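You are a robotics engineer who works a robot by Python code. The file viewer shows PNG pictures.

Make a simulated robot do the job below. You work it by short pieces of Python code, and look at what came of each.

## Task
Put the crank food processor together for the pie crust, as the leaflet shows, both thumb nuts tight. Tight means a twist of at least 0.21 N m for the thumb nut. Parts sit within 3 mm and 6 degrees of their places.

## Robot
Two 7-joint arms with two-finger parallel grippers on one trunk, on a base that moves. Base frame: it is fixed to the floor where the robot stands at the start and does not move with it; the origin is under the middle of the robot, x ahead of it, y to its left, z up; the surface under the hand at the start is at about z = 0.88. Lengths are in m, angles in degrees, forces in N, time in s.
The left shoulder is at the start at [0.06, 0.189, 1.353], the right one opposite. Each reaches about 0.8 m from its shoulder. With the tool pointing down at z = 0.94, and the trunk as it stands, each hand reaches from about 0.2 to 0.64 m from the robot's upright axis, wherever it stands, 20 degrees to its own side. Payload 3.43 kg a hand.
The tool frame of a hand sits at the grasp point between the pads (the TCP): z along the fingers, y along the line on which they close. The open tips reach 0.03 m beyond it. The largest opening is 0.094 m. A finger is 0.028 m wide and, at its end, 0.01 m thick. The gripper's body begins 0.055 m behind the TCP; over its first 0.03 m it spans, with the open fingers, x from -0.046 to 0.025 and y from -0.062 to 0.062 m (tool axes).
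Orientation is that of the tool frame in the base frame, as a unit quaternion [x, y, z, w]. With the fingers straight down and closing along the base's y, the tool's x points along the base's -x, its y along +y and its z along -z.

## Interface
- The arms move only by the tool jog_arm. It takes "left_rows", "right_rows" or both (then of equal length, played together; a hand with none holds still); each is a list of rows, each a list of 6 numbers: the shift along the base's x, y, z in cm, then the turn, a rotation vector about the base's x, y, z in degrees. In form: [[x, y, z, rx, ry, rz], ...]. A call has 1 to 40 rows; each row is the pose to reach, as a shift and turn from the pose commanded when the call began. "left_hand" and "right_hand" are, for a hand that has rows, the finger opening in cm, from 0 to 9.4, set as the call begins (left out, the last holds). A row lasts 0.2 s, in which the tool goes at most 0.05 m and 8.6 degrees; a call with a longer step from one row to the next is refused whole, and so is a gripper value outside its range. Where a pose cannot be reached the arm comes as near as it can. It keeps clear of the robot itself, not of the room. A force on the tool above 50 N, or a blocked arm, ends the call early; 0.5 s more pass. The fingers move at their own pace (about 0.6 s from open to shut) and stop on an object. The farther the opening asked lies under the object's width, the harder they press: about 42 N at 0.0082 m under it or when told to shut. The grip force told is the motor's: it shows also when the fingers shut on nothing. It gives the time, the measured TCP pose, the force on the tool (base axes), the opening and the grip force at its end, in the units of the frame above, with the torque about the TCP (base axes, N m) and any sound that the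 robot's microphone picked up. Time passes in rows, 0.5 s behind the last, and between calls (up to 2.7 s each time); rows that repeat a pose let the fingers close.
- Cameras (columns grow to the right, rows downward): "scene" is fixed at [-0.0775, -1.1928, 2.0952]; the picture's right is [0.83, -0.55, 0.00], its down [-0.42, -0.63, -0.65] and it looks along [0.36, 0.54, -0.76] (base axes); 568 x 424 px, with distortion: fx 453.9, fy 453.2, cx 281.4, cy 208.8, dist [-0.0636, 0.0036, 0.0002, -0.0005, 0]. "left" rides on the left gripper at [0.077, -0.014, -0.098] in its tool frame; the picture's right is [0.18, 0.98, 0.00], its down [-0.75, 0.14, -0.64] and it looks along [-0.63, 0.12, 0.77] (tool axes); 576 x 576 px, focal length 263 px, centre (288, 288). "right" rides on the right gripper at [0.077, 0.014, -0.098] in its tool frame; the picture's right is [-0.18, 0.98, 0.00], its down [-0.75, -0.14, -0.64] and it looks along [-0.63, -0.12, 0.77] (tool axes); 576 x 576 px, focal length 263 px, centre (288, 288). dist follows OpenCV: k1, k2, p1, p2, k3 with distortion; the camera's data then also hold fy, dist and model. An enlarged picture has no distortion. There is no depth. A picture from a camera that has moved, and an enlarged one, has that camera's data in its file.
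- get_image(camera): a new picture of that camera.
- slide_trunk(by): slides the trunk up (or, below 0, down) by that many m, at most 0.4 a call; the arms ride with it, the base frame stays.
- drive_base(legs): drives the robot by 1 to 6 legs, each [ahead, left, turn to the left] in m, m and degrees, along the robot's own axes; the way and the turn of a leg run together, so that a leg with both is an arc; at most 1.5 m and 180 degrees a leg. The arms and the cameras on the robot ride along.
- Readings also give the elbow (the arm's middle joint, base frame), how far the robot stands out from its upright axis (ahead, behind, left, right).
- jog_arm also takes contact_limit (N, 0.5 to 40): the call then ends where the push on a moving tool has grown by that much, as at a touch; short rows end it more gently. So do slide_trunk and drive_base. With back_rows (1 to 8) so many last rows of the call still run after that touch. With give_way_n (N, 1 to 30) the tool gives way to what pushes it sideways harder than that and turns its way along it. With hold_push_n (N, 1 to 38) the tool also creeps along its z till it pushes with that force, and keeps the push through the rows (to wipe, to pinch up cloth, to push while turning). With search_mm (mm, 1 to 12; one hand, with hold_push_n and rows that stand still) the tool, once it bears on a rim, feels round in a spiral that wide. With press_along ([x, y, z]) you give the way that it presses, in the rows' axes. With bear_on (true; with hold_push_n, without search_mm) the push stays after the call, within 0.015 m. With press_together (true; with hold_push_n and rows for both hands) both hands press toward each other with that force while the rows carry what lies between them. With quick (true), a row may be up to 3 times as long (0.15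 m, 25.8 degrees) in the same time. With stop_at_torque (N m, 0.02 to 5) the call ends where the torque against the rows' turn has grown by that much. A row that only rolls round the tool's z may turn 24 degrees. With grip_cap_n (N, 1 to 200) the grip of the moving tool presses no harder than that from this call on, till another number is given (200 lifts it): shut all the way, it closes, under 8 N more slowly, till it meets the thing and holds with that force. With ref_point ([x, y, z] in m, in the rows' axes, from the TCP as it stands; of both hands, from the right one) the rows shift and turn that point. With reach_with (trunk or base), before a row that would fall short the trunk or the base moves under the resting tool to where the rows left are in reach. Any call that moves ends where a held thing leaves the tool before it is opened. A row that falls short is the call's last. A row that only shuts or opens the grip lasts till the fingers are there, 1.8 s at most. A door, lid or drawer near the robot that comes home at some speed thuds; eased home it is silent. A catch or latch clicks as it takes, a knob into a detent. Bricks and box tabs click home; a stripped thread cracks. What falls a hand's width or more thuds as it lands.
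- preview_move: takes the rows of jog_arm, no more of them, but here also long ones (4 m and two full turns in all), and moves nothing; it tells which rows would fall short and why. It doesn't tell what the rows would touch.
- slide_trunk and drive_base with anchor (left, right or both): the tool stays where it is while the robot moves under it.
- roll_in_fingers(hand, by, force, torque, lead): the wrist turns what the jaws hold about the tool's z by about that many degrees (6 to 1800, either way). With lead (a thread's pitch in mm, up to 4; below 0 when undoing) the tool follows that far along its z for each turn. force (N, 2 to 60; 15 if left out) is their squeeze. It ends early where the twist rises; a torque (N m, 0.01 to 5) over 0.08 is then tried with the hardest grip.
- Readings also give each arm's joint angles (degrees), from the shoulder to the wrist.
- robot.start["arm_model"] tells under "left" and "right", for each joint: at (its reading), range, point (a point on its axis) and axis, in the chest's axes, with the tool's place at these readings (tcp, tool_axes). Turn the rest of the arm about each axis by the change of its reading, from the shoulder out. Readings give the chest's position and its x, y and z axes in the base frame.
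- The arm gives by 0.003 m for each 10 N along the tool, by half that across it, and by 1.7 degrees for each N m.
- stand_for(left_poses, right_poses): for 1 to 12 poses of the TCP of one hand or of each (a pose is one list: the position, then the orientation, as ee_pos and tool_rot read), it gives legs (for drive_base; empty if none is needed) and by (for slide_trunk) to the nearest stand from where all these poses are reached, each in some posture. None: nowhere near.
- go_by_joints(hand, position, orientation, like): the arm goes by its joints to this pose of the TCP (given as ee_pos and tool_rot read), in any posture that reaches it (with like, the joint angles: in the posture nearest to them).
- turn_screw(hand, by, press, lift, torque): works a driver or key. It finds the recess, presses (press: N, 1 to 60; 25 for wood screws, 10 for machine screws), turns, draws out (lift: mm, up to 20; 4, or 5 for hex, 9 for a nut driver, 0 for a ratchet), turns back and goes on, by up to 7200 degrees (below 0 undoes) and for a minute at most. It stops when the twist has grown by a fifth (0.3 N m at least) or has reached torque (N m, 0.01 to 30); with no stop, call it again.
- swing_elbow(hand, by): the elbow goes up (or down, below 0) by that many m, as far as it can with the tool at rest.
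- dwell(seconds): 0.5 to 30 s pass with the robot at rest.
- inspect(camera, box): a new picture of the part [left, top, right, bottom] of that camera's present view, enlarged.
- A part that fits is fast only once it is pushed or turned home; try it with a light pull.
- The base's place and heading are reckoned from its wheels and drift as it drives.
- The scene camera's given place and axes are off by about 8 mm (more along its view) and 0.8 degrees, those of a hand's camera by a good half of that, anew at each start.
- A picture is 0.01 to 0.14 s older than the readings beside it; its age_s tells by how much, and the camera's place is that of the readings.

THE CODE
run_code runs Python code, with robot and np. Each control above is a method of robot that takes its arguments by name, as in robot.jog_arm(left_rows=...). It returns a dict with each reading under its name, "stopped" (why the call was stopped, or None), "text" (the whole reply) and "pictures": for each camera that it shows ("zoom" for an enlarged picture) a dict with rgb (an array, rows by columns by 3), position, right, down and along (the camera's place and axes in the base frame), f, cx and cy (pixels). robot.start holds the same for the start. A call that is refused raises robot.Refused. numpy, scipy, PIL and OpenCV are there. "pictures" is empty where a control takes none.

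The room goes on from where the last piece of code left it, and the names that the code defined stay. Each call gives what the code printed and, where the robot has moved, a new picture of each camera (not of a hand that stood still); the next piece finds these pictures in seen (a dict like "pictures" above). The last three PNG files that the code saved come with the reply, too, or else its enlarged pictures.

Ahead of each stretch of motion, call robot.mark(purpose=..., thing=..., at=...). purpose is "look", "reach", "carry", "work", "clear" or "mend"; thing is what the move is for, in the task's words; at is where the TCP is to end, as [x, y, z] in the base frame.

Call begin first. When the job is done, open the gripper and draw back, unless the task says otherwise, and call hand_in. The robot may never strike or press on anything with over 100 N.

Request:
begin()

```text
The code runs in /workdir/runs/start0.
clock: 0.0
left_ee_pos: [0.3802, 0.1638, 1.2073]
left_tool_rot: [0.0, 1.0, 0.0, 0.0]
left_ft_force: [0.5, -0.5, 0.1]
left_wrist_torque: [-0.02, -0.01, -0.02]
left_width: 0.0941
left_gripper_force: 0.1
left_joint angles: [-4.3, 12.8, 18.9, 116.7, 0.1, 31.6, 4.2]
left_elbow: [0.2077, 0.1789, 1.6241]
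right_ee_pos: [0.3339, -0.4188, 1.2285]
right_tool_rot: [0.0, 1.0, 0.0, -0.001]
right_ft_force: [0.5, -0.2, 0.5]
right_wrist_torque: [0.0, 0.01, -0.02]
right_width: 0.0941
right_gripper_force: 0.1
right_joint angles: [40.1, 19.1, 10.7, 111.4, 0.0, 38.8, -40.1]
right_elbow: [0.1815, -0.2915, 1.6256]
trunk travel left (down, up): [-0.925, 0.065]
robot x, y, heading: [0.0006, -0.0002, -0.2]
stands out: [0.426, 0.23, 0.258, 0.482]
chest position: [0.0015, -0.001, 1.3538]
chest axes: [[1.0, 0.0, -0.0012], [0.0, 1.0, 0.0007], [0.0012, -0.0007, 1.0]]
at 0 s; pictures: scene, right, left
```

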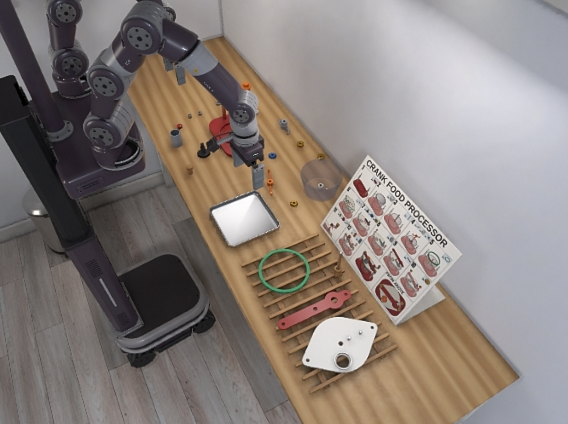

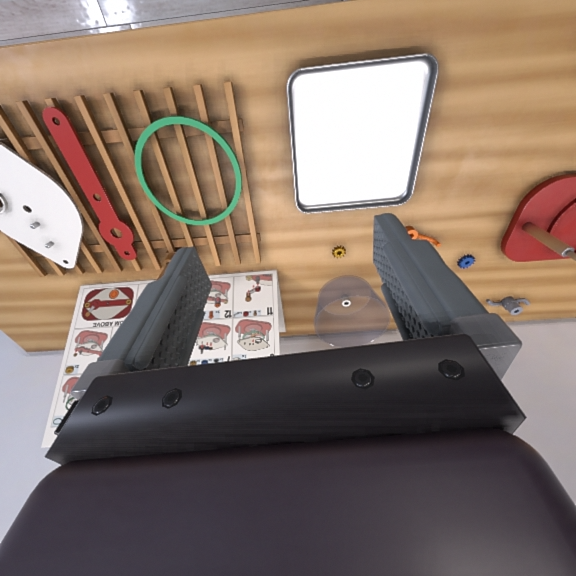

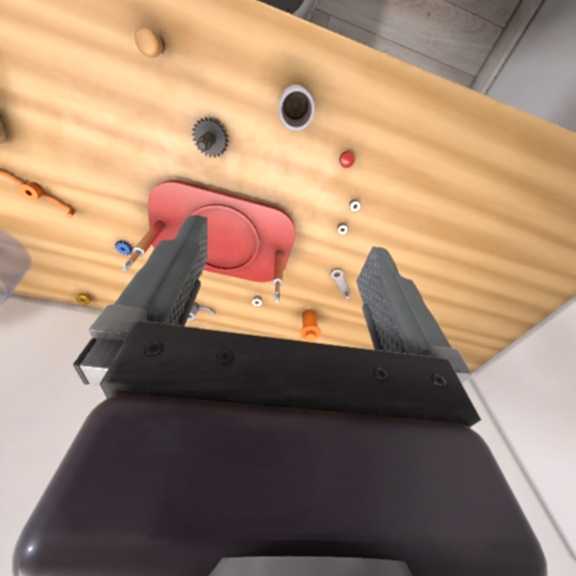

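```python
import numpy as np, cv2
from PIL import Image
print(robot.start.keys())
print(robot.start['text'] if 'text' in robot.start else '')
for k,v in robot.start['pictures'].items():
    print(k,{a:(b if a!='rgb' else b.shape) for a,b in v.items()})
r=robot.inspect(camera='scene',box=[315,145,470,330])
z=r['pictures']['zoom']; print(z['rgb'].shape,{a:b for a,b in z.items() if a!='rgb'})
print(r['text'])
```

```text
dict_keys(['stopped', 'text', 'clock', 'left_ee_pos', 'left_tool_rot', 'left_ft_force', 'left_wrist_torque', 'left_width', 'left_gripper_force', 'left_joint angles', 'left_elbow', 'right_ee_pos', 'right_tool_rot', 'right_ft_force', 'right_wrist_torque', 'right_width', 'right_gripper_force', 'right_joint angles', 'right_elbow', 'trunk travel left (down, up)', 'robot x, y, heading', 'stands out', 'chest position', 'chest axes', 'pictures', 'arm_model'])
clock: 0.0
left_ee_pos: [0.3802, 0.1638, 1.2073]
left_tool_rot: [0.0, 1.0, 0.0, 0.0]
left_ft_force: [0.5, -0.5, 0.1]
left_wrist_torque: [-0.02, -0.01, -0.02]
left_width: 0.0941
left_gripper_force: 0.1
left_joint angles: [-4.3, 12.8, 18.9, 116.7, 0.1, 31.6, 4.2]
left_elbow: [0.2077, 0.1789, 1.6241]
right_ee_pos: [0.3339, -0.4188, 1.2285]
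right_tool_rot: [0.0, 1.0, 0.0, -0.001]
right_ft_force: [0.5, -0.2, 0.5]
right_wrist_torque: [0.0, 0.01, -0.02]
right_width: 0.0941
right_gripper_force: 0.1
right_joint angles: [40.1, 19.1, 10.7, 111.4, 0.0, 38.8, -40.1]
right_elbow: [0.1815, -0.2915, 1.6256]
trunk travel left (down, up): [-0.925, 0.065]
robot x, y, heading: [0.0006, -0.0002, -0.2]
stands out: [0.426, 0.23, 0.258, 0.482]
chest position: [0.0015, -0.001, 1.3538]
chest axes: [[1.0, 0.0, -0.0012], [0.0, 1.0, 0.0007], [0.0012, -0.0007, 1.0]]
scene {'position': array([-0.0775, -1.1928,  2.0952]), 'right': array([ 0.8328, -0.5535,  0.    ]), 'down': array([-0.4219, -0.6349, -0.6472]), 'along': array([ 0.3583,  0.539 , -0.7623]), 'f': 453.9, 'cx': 281.4, 'cy': 208.8, 'fy': 453.2, 'dist': array([-0.0636,  0.0036,  0.0002, -0.0005,  0.    ]), 'model': 'radial', 'age_s': 0.09, 'rgb': (424, 568, 3)}
right {'position': array([ 0.2594, -0.4062,  1.3271]), 'right': array([1.843e-01, 9.828e-01, 5.000e-04]), 'down': array([ 0.7547, -0.1419,  0.6406]), 'along': array([ 0.6296, -0.1176, -0.768 ]), 'f': 263.0, 'cx': 288.0, 'cy': 288.0, 'age_s': 0.083, 'rgb': (576, 576, 3)}
left {'position': array([0.3035, 0.1506, 1.3054]), 'right': array([-1.861e-01,  9.825e-01,  4.000e-04]), 'down': array([0.7538, 0.1425, 0.6413]), 'along': array([ 0.6301,  0.1197, -0.7672]), 'f': 263.0, 'cx': 288.0, 'cy': 288.0, 'age_s': 0.071, 'rgb': (576, 576, 3)}
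(421, 568, 3) {'position': array([-0.0775, -1.1928,  2.0952]), 'right': array([ 0.8328, -0.5535,  0.    ]), 'down': array([-0.4219, -0.6349, -0.6472]), 'along': array([ 0.3583,  0.539 , -0.7623]), 'f': 1016.4, 'cx': 31.5, 'cy': 144.9, 'age_s': 0.09}
2.24 times; it has an f, cx and cy of its own
at 0 s; pictures: 002_zoom.png
```

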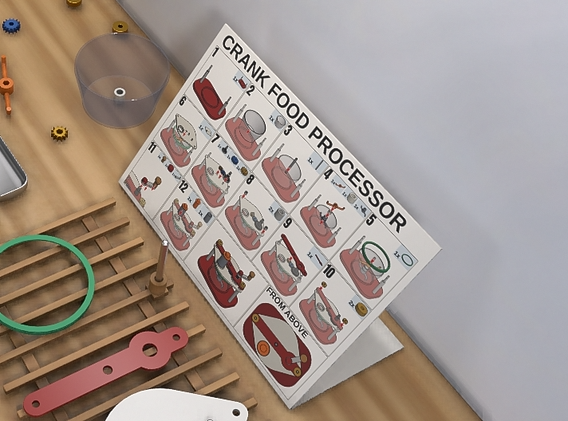

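```python
import os
def ray(p,u,v):
    x=(u-p['cx'])/p['f']; y=(v-p['cy'])/p.get('fy',p['f'])
    if 'dist' in p:
        K=np.array([[p['f'],0,p['cx']],[0,p.get('fy',p['f']),p['cy']],[0,0,1]])
        q=cv2.undistortPoints(np.array([[[u,v]]],float),K,np.array(p['dist'],float))[0,0]; x,y=q
    d=np.array(p['right'])*x+np.array(p['down'])*y+np.array(p['along'])
    return np.array(p['position'],float),d/np.linalg.norm(d)
def onz(p,u,v,z):
    o,d=ray(p,u,v); return o+d*(z-o[2])/d[2]
def proj(p,P):
    P=np.atleast_2d(np.array(P,float))-np.array(p['position'])
    zc=P@np.array(p['along']); x=P@np.array(p['right'])/zc; y=P@np.array(p['down'])/zc
    if 'dist' in p:
        k1,k2,p1,p2,k3=p['dist']; r2=x*x+y*y; s=1+k1*r2+k2*r2*r2+k3*r2**3
        x,y=x*s+2*p1*x*y+p2*(r2+2*x*x), y*s+p1*(r2+2*y*y)+2*p2*x*y
    return np.stack([x*p['f']+p['cx'],y*p.get('fy',p['f'])+p['cy']],1)
def zoom(cam,box):
    return robot.inspect(camera=cam,box=[int(b) for b in box])['pictures']['zoom']
Z0=z
# leaflet corners in this zoom: TL, TR, BR, BL
cs=[(224,23),(441,249),(291,408),(119,183)]
rays=[ray(Z0,*c) for c in cs]
print([onz(Z0,*c,0.88) for c in cs[2:]])
tiles=[]
for (l,t) in [(318,150),(318,205),(370,160),(350,215),(390,205),(350,262),(385,255),(340,180),(360,195)]:
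    tiles.append(zoom('scene',[l,t,l+92,t+69]))
print(tiles[0]['rgb'].shape,tiles[0]['f'])
W,H=1600,1150
Hm=cv2.getPerspectiveTransform(np.float32([(0,0),(W,0),(W,H),(0,H)]),np.float32(cs))
uu,vv=np.meshgrid(np.arange(W),np.arange(H))
q=np.stack([uu,vv,np.ones_like(uu)],-1)@Hm.T; q=q[...,:2]/q[...,2:]
x=(q[...,0]-Z0['cx'])/Z0['f']; y=(q[...,1]-Z0['cy'])/Z0['f']
acc=np.zeros((H,W,3)); ws=np.zeros((H,W,1))
for t in tiles:
    mu=(x*t['f']+t['cx']).astype(np.float32); mv=(y*t['f']+t['cy']).astype(np.float32)
    h,w=t['rgb'].shape[:2]
    m=((mu>2)&(mu<w-3)&(mv>2)&(mv<h-3))[...,None]
    acc+=cv2.remap(t['rgb'],mu,mv,cv2.INTER_CUBIC)*m; ws+=m
leaf=(acc/np.maximum(ws,1)).clip(0,255).astype(np.uint8)
Image.fromarray(leaf).save('leaf.png')
```

```text
[array([ 0.52591571, -0.88785029,  0.88      ]), array([ 0.56238795, -0.47045531,  0.88      ])]
(421, 568, 3) 2748.9
at 0 s; pictures: leaf.png
```

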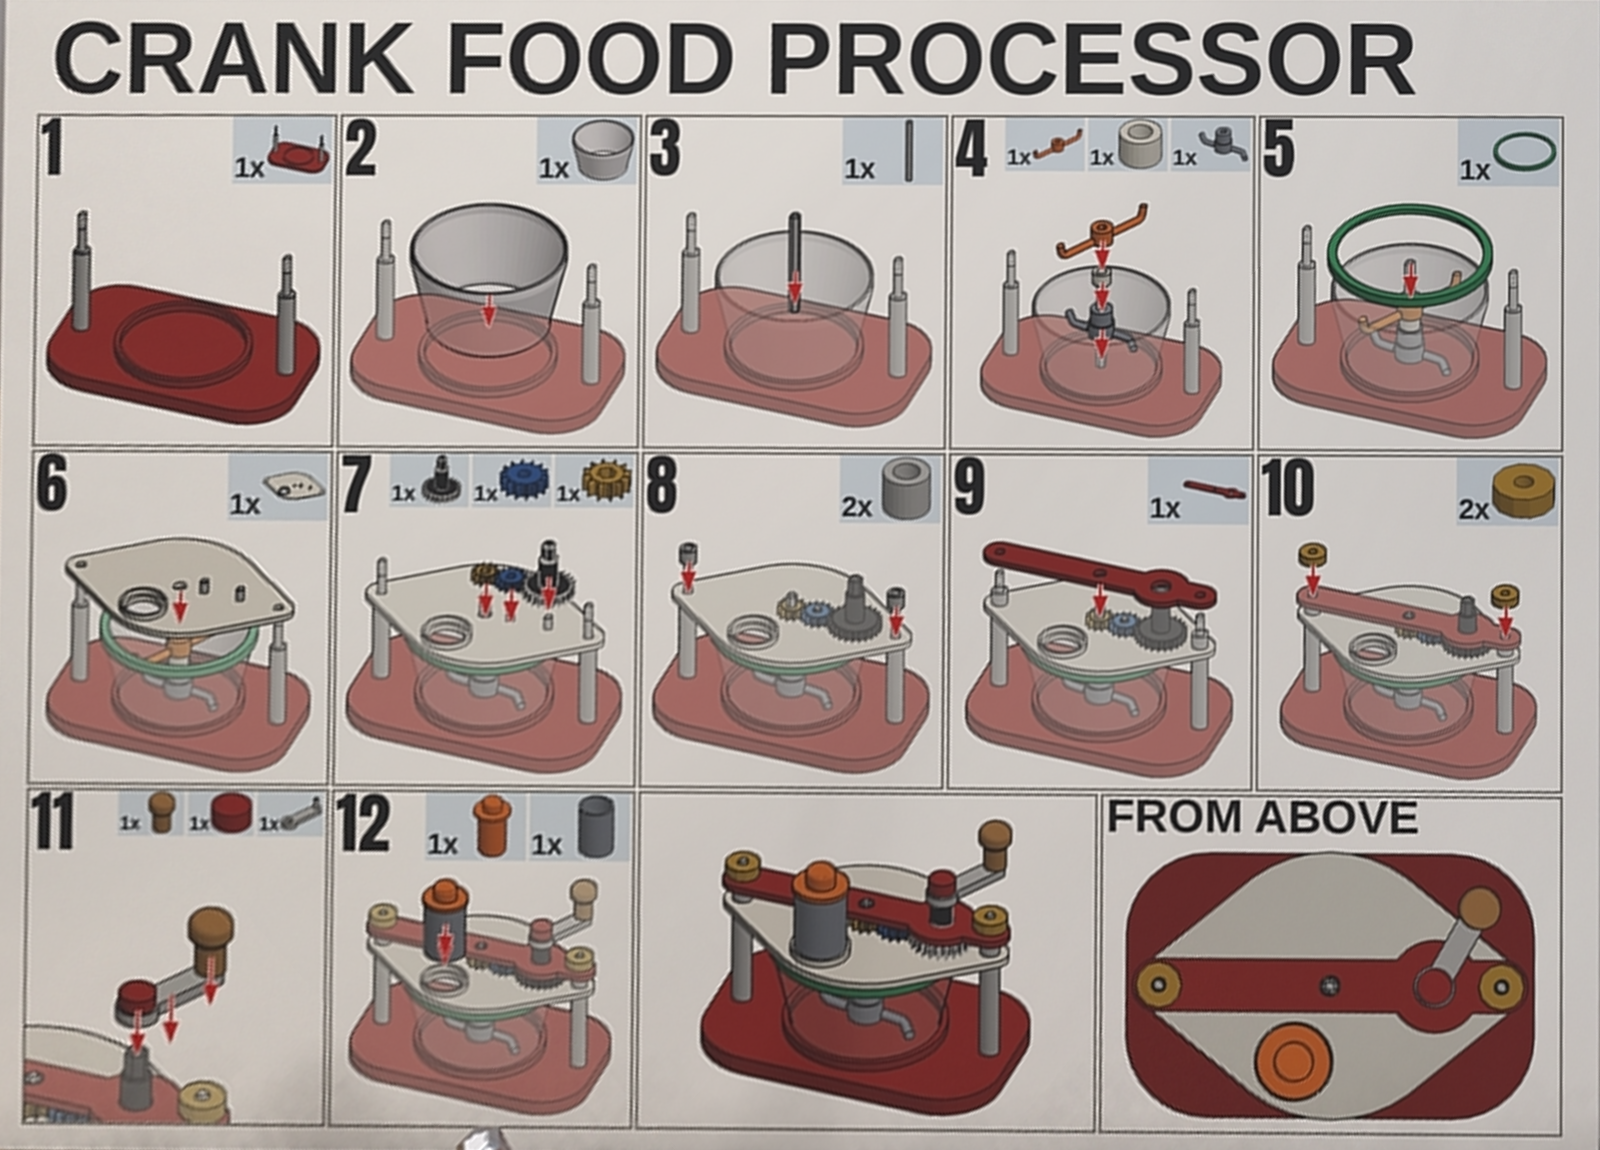

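```python
def up(img,s): return cv2.resize(img,None,fx=s,fy=s,interpolation=cv2.INTER_CUBIC)
Image.fromarray(up(leaf[110:790,640:1570],1.7)).save('a.png')
Image.fromarray(up(leaf[450:1135,20:950],1.7)).save('b.png')
Image.fromarray(up(leaf[790:1135,630:1570],1.7)).save('c.png')
```

```text
at 0 s; pictures: a.png, b.png, c.png
```

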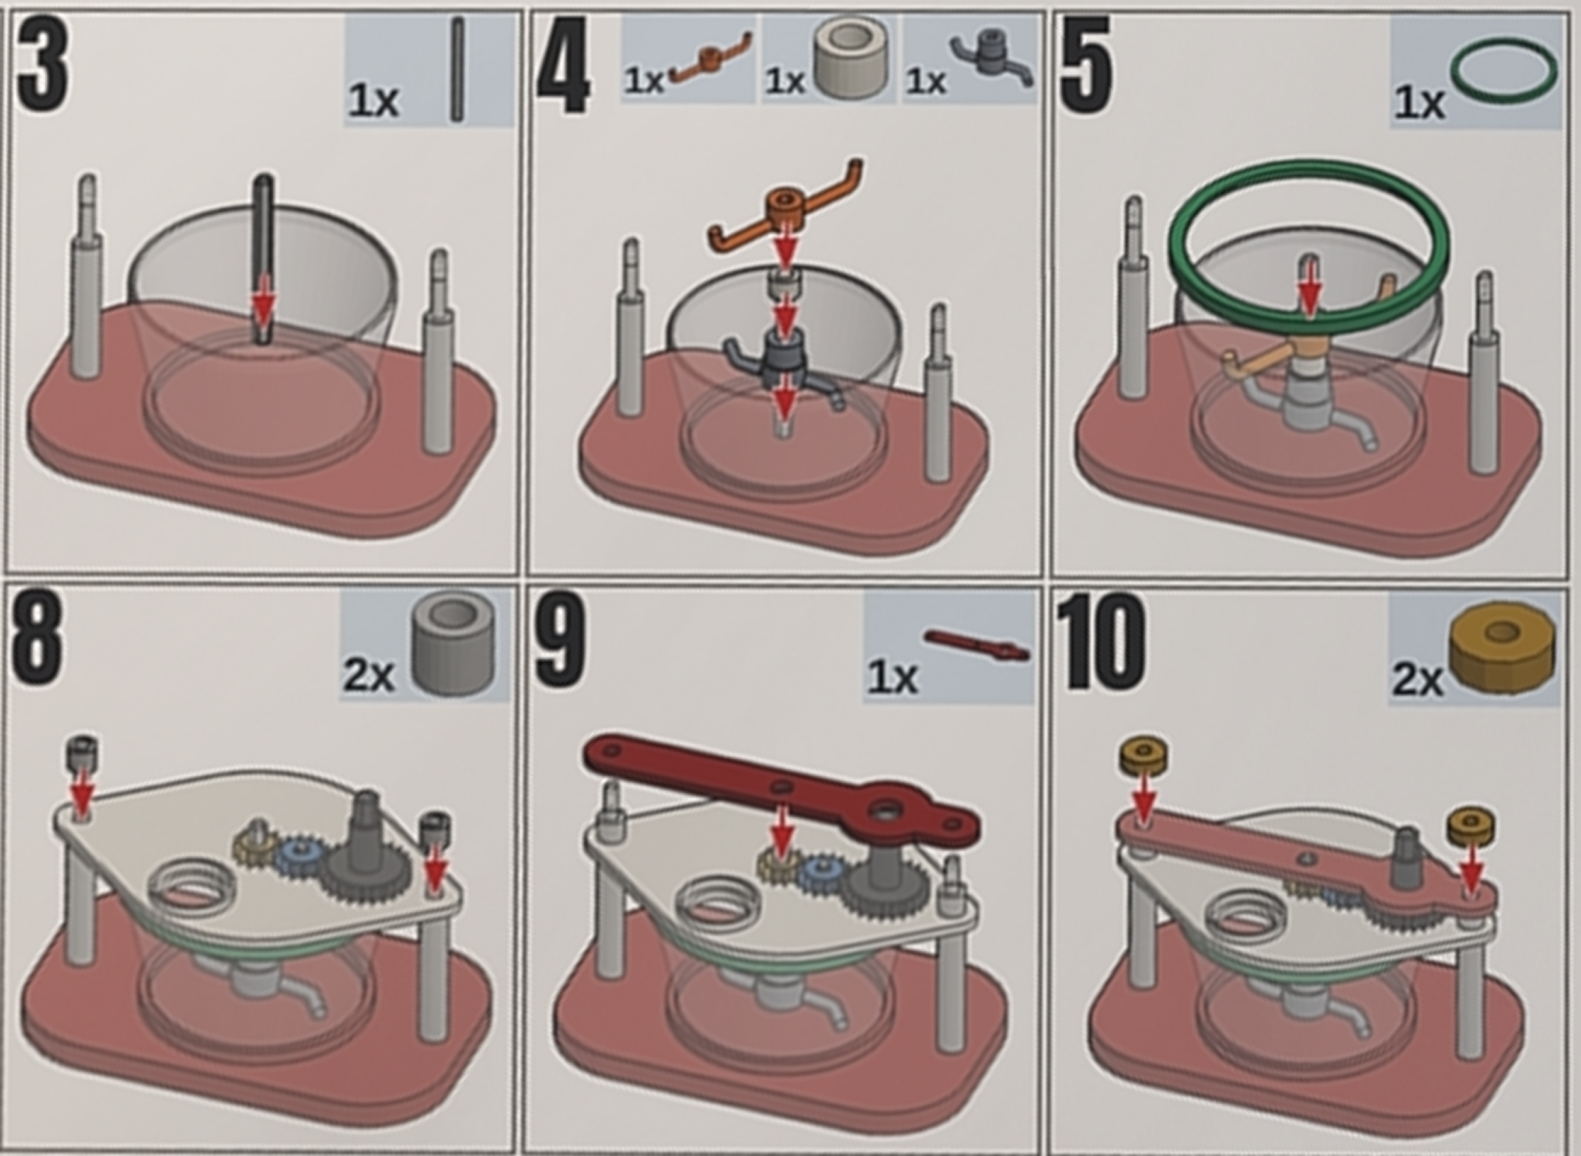

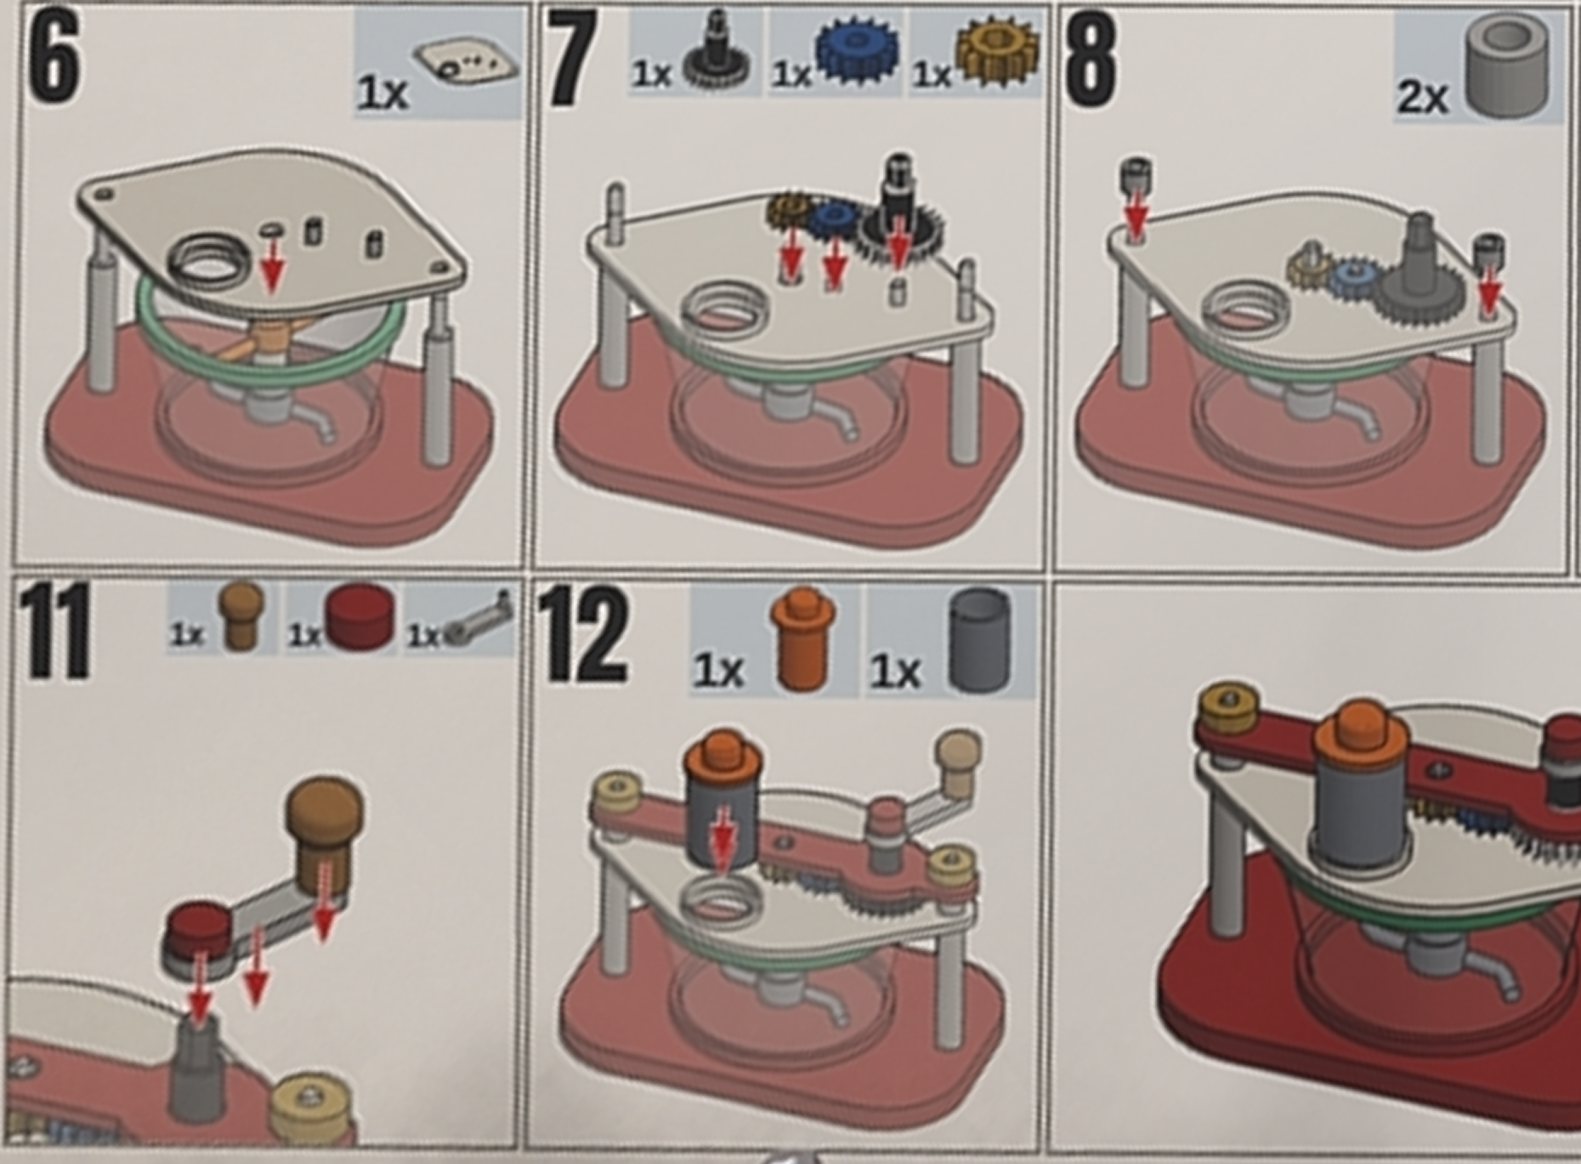

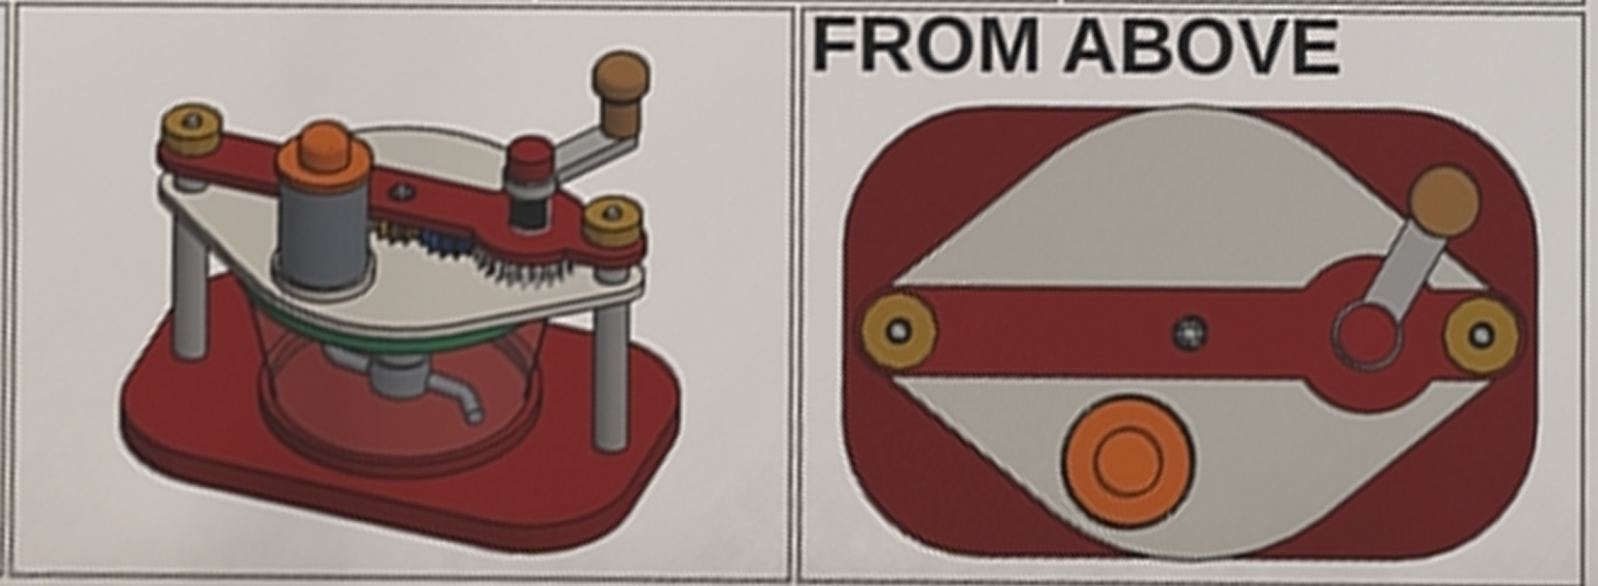

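```python
def mosaic(cam,box,s=6,T=(92,69)):
    # undistorted hi-res mosaic, returns picture dict
    l,t,r,b=box
    zs=[]
    nx=max(1,int(np.ceil((r-l-T[0])/(T[0]-6)))+1); ny=max(1,int(np.ceil((b-t-T[1])/(T[1]-6)))+1)
    for yy in np.linspace(t,max(t,b-T[1]),ny):
        for xx in np.linspace(l,max(l,r-T[0]),nx):
            zs.append(zoom(cam,[xx,yy,xx+T[0],yy+T[1]]))
    f=zs[0]['f']*s/6
    xs=[];ys=[]
    for q in zs:
        h,w=q['rgb'].shape[:2]
        xs+=[-q['cx']/q['f'],(w-q['cx'])/q['f']]; ys+=[-q['cy']/q['f'],(h-q['cy'])/q['f']]
    x0,x1,y0,y1=min(xs),max(xs),min(ys),max(ys)
    W=int((x1-x0)*f);H=int((y1-y0)*f)
    uu,vv=np.meshgrid(np.arange(W),np.arange(H))
    acc=np.zeros((H,W,3));ws=np.zeros((H,W,1))
    for q in zs:
        mu=((uu/f+x0)*q['f']+q['cx']).astype(np.float32); mv=((vv/f+y0)*q['f']+q['cy']).astype(np.float32)
        h,w=q['rgb'].shape[:2]
        m=((mu>=1)&(mu<w-2)&(mv>=1)&(mv<h-2))[...,None]
        acc+=cv2.remap(q['rgb'],mu,mv,cv2.INTER_CUBIC)*m; ws+=m
    p={k:zs[0][k] for k in ['position','right','down','along']}
    p.update(f=f,cx=-x0*f,cy=-y0*f,rgb=(acc/np.maximum(ws,1)).clip(0,255).astype(np.uint8))
    return p
def save(p,name):
    Image.fromarray(p['rgb'] if isinstance(p,dict) else p).save(name)
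S1=mosaic('scene',[150,60,350,230]); save(S1,'s1.png')
S2=mosaic('scene',[200,180,410,400]); save(S2,'s2.png')
print(S1['rgb'].shape,S2['rgb'].shape)
```

```text
(1024, 1213, 3) (1360, 1312, 3)
at 0 s; pictures: s1.png, s2.png
```

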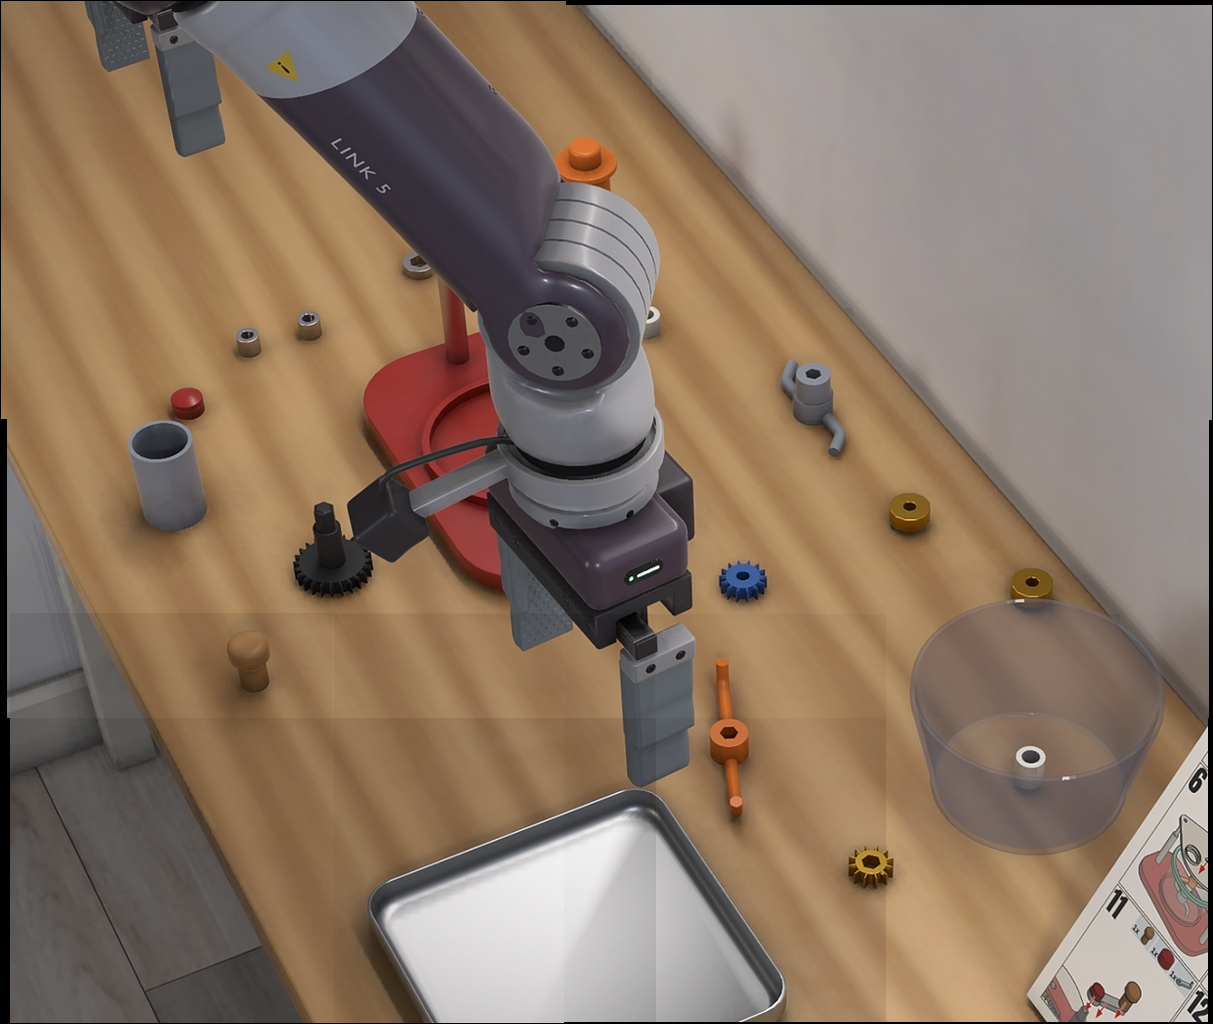

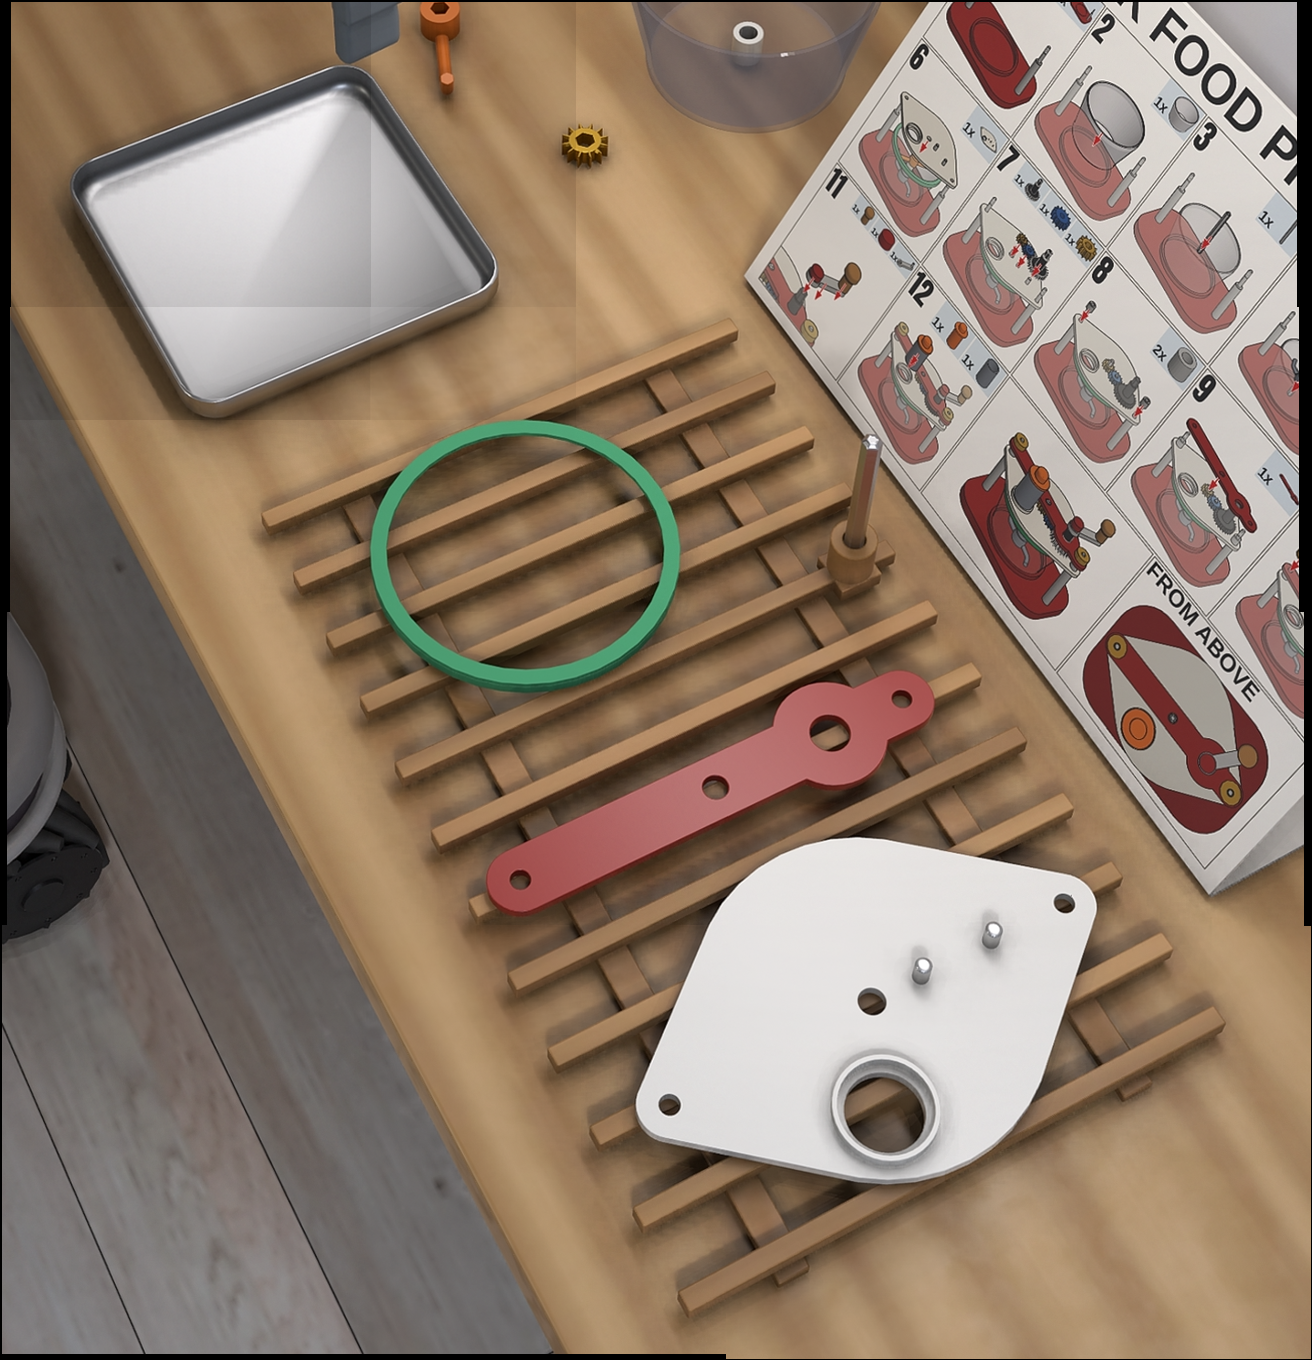

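```python
q=zoom('left',[140,100,240,200]); print(q['rgb'].shape,q['f'])
def mos2(cam,box,s=5):
    return mosaic(cam,box,s=s,T=(96,96))
L1=mos2('left',[0,20,380,350],4); save(L1,'l1.png')
R1=mos2('right',[290,160,576,360],5); save(R1,'r1.png')
R2=mos2('right',[0,70,290,300],5); save(R2,'r2.png')
import time
```

```text
(576, 576, 3) 1514.6
at 0 s; pictures: l1.png, r1.png, r2.png
```

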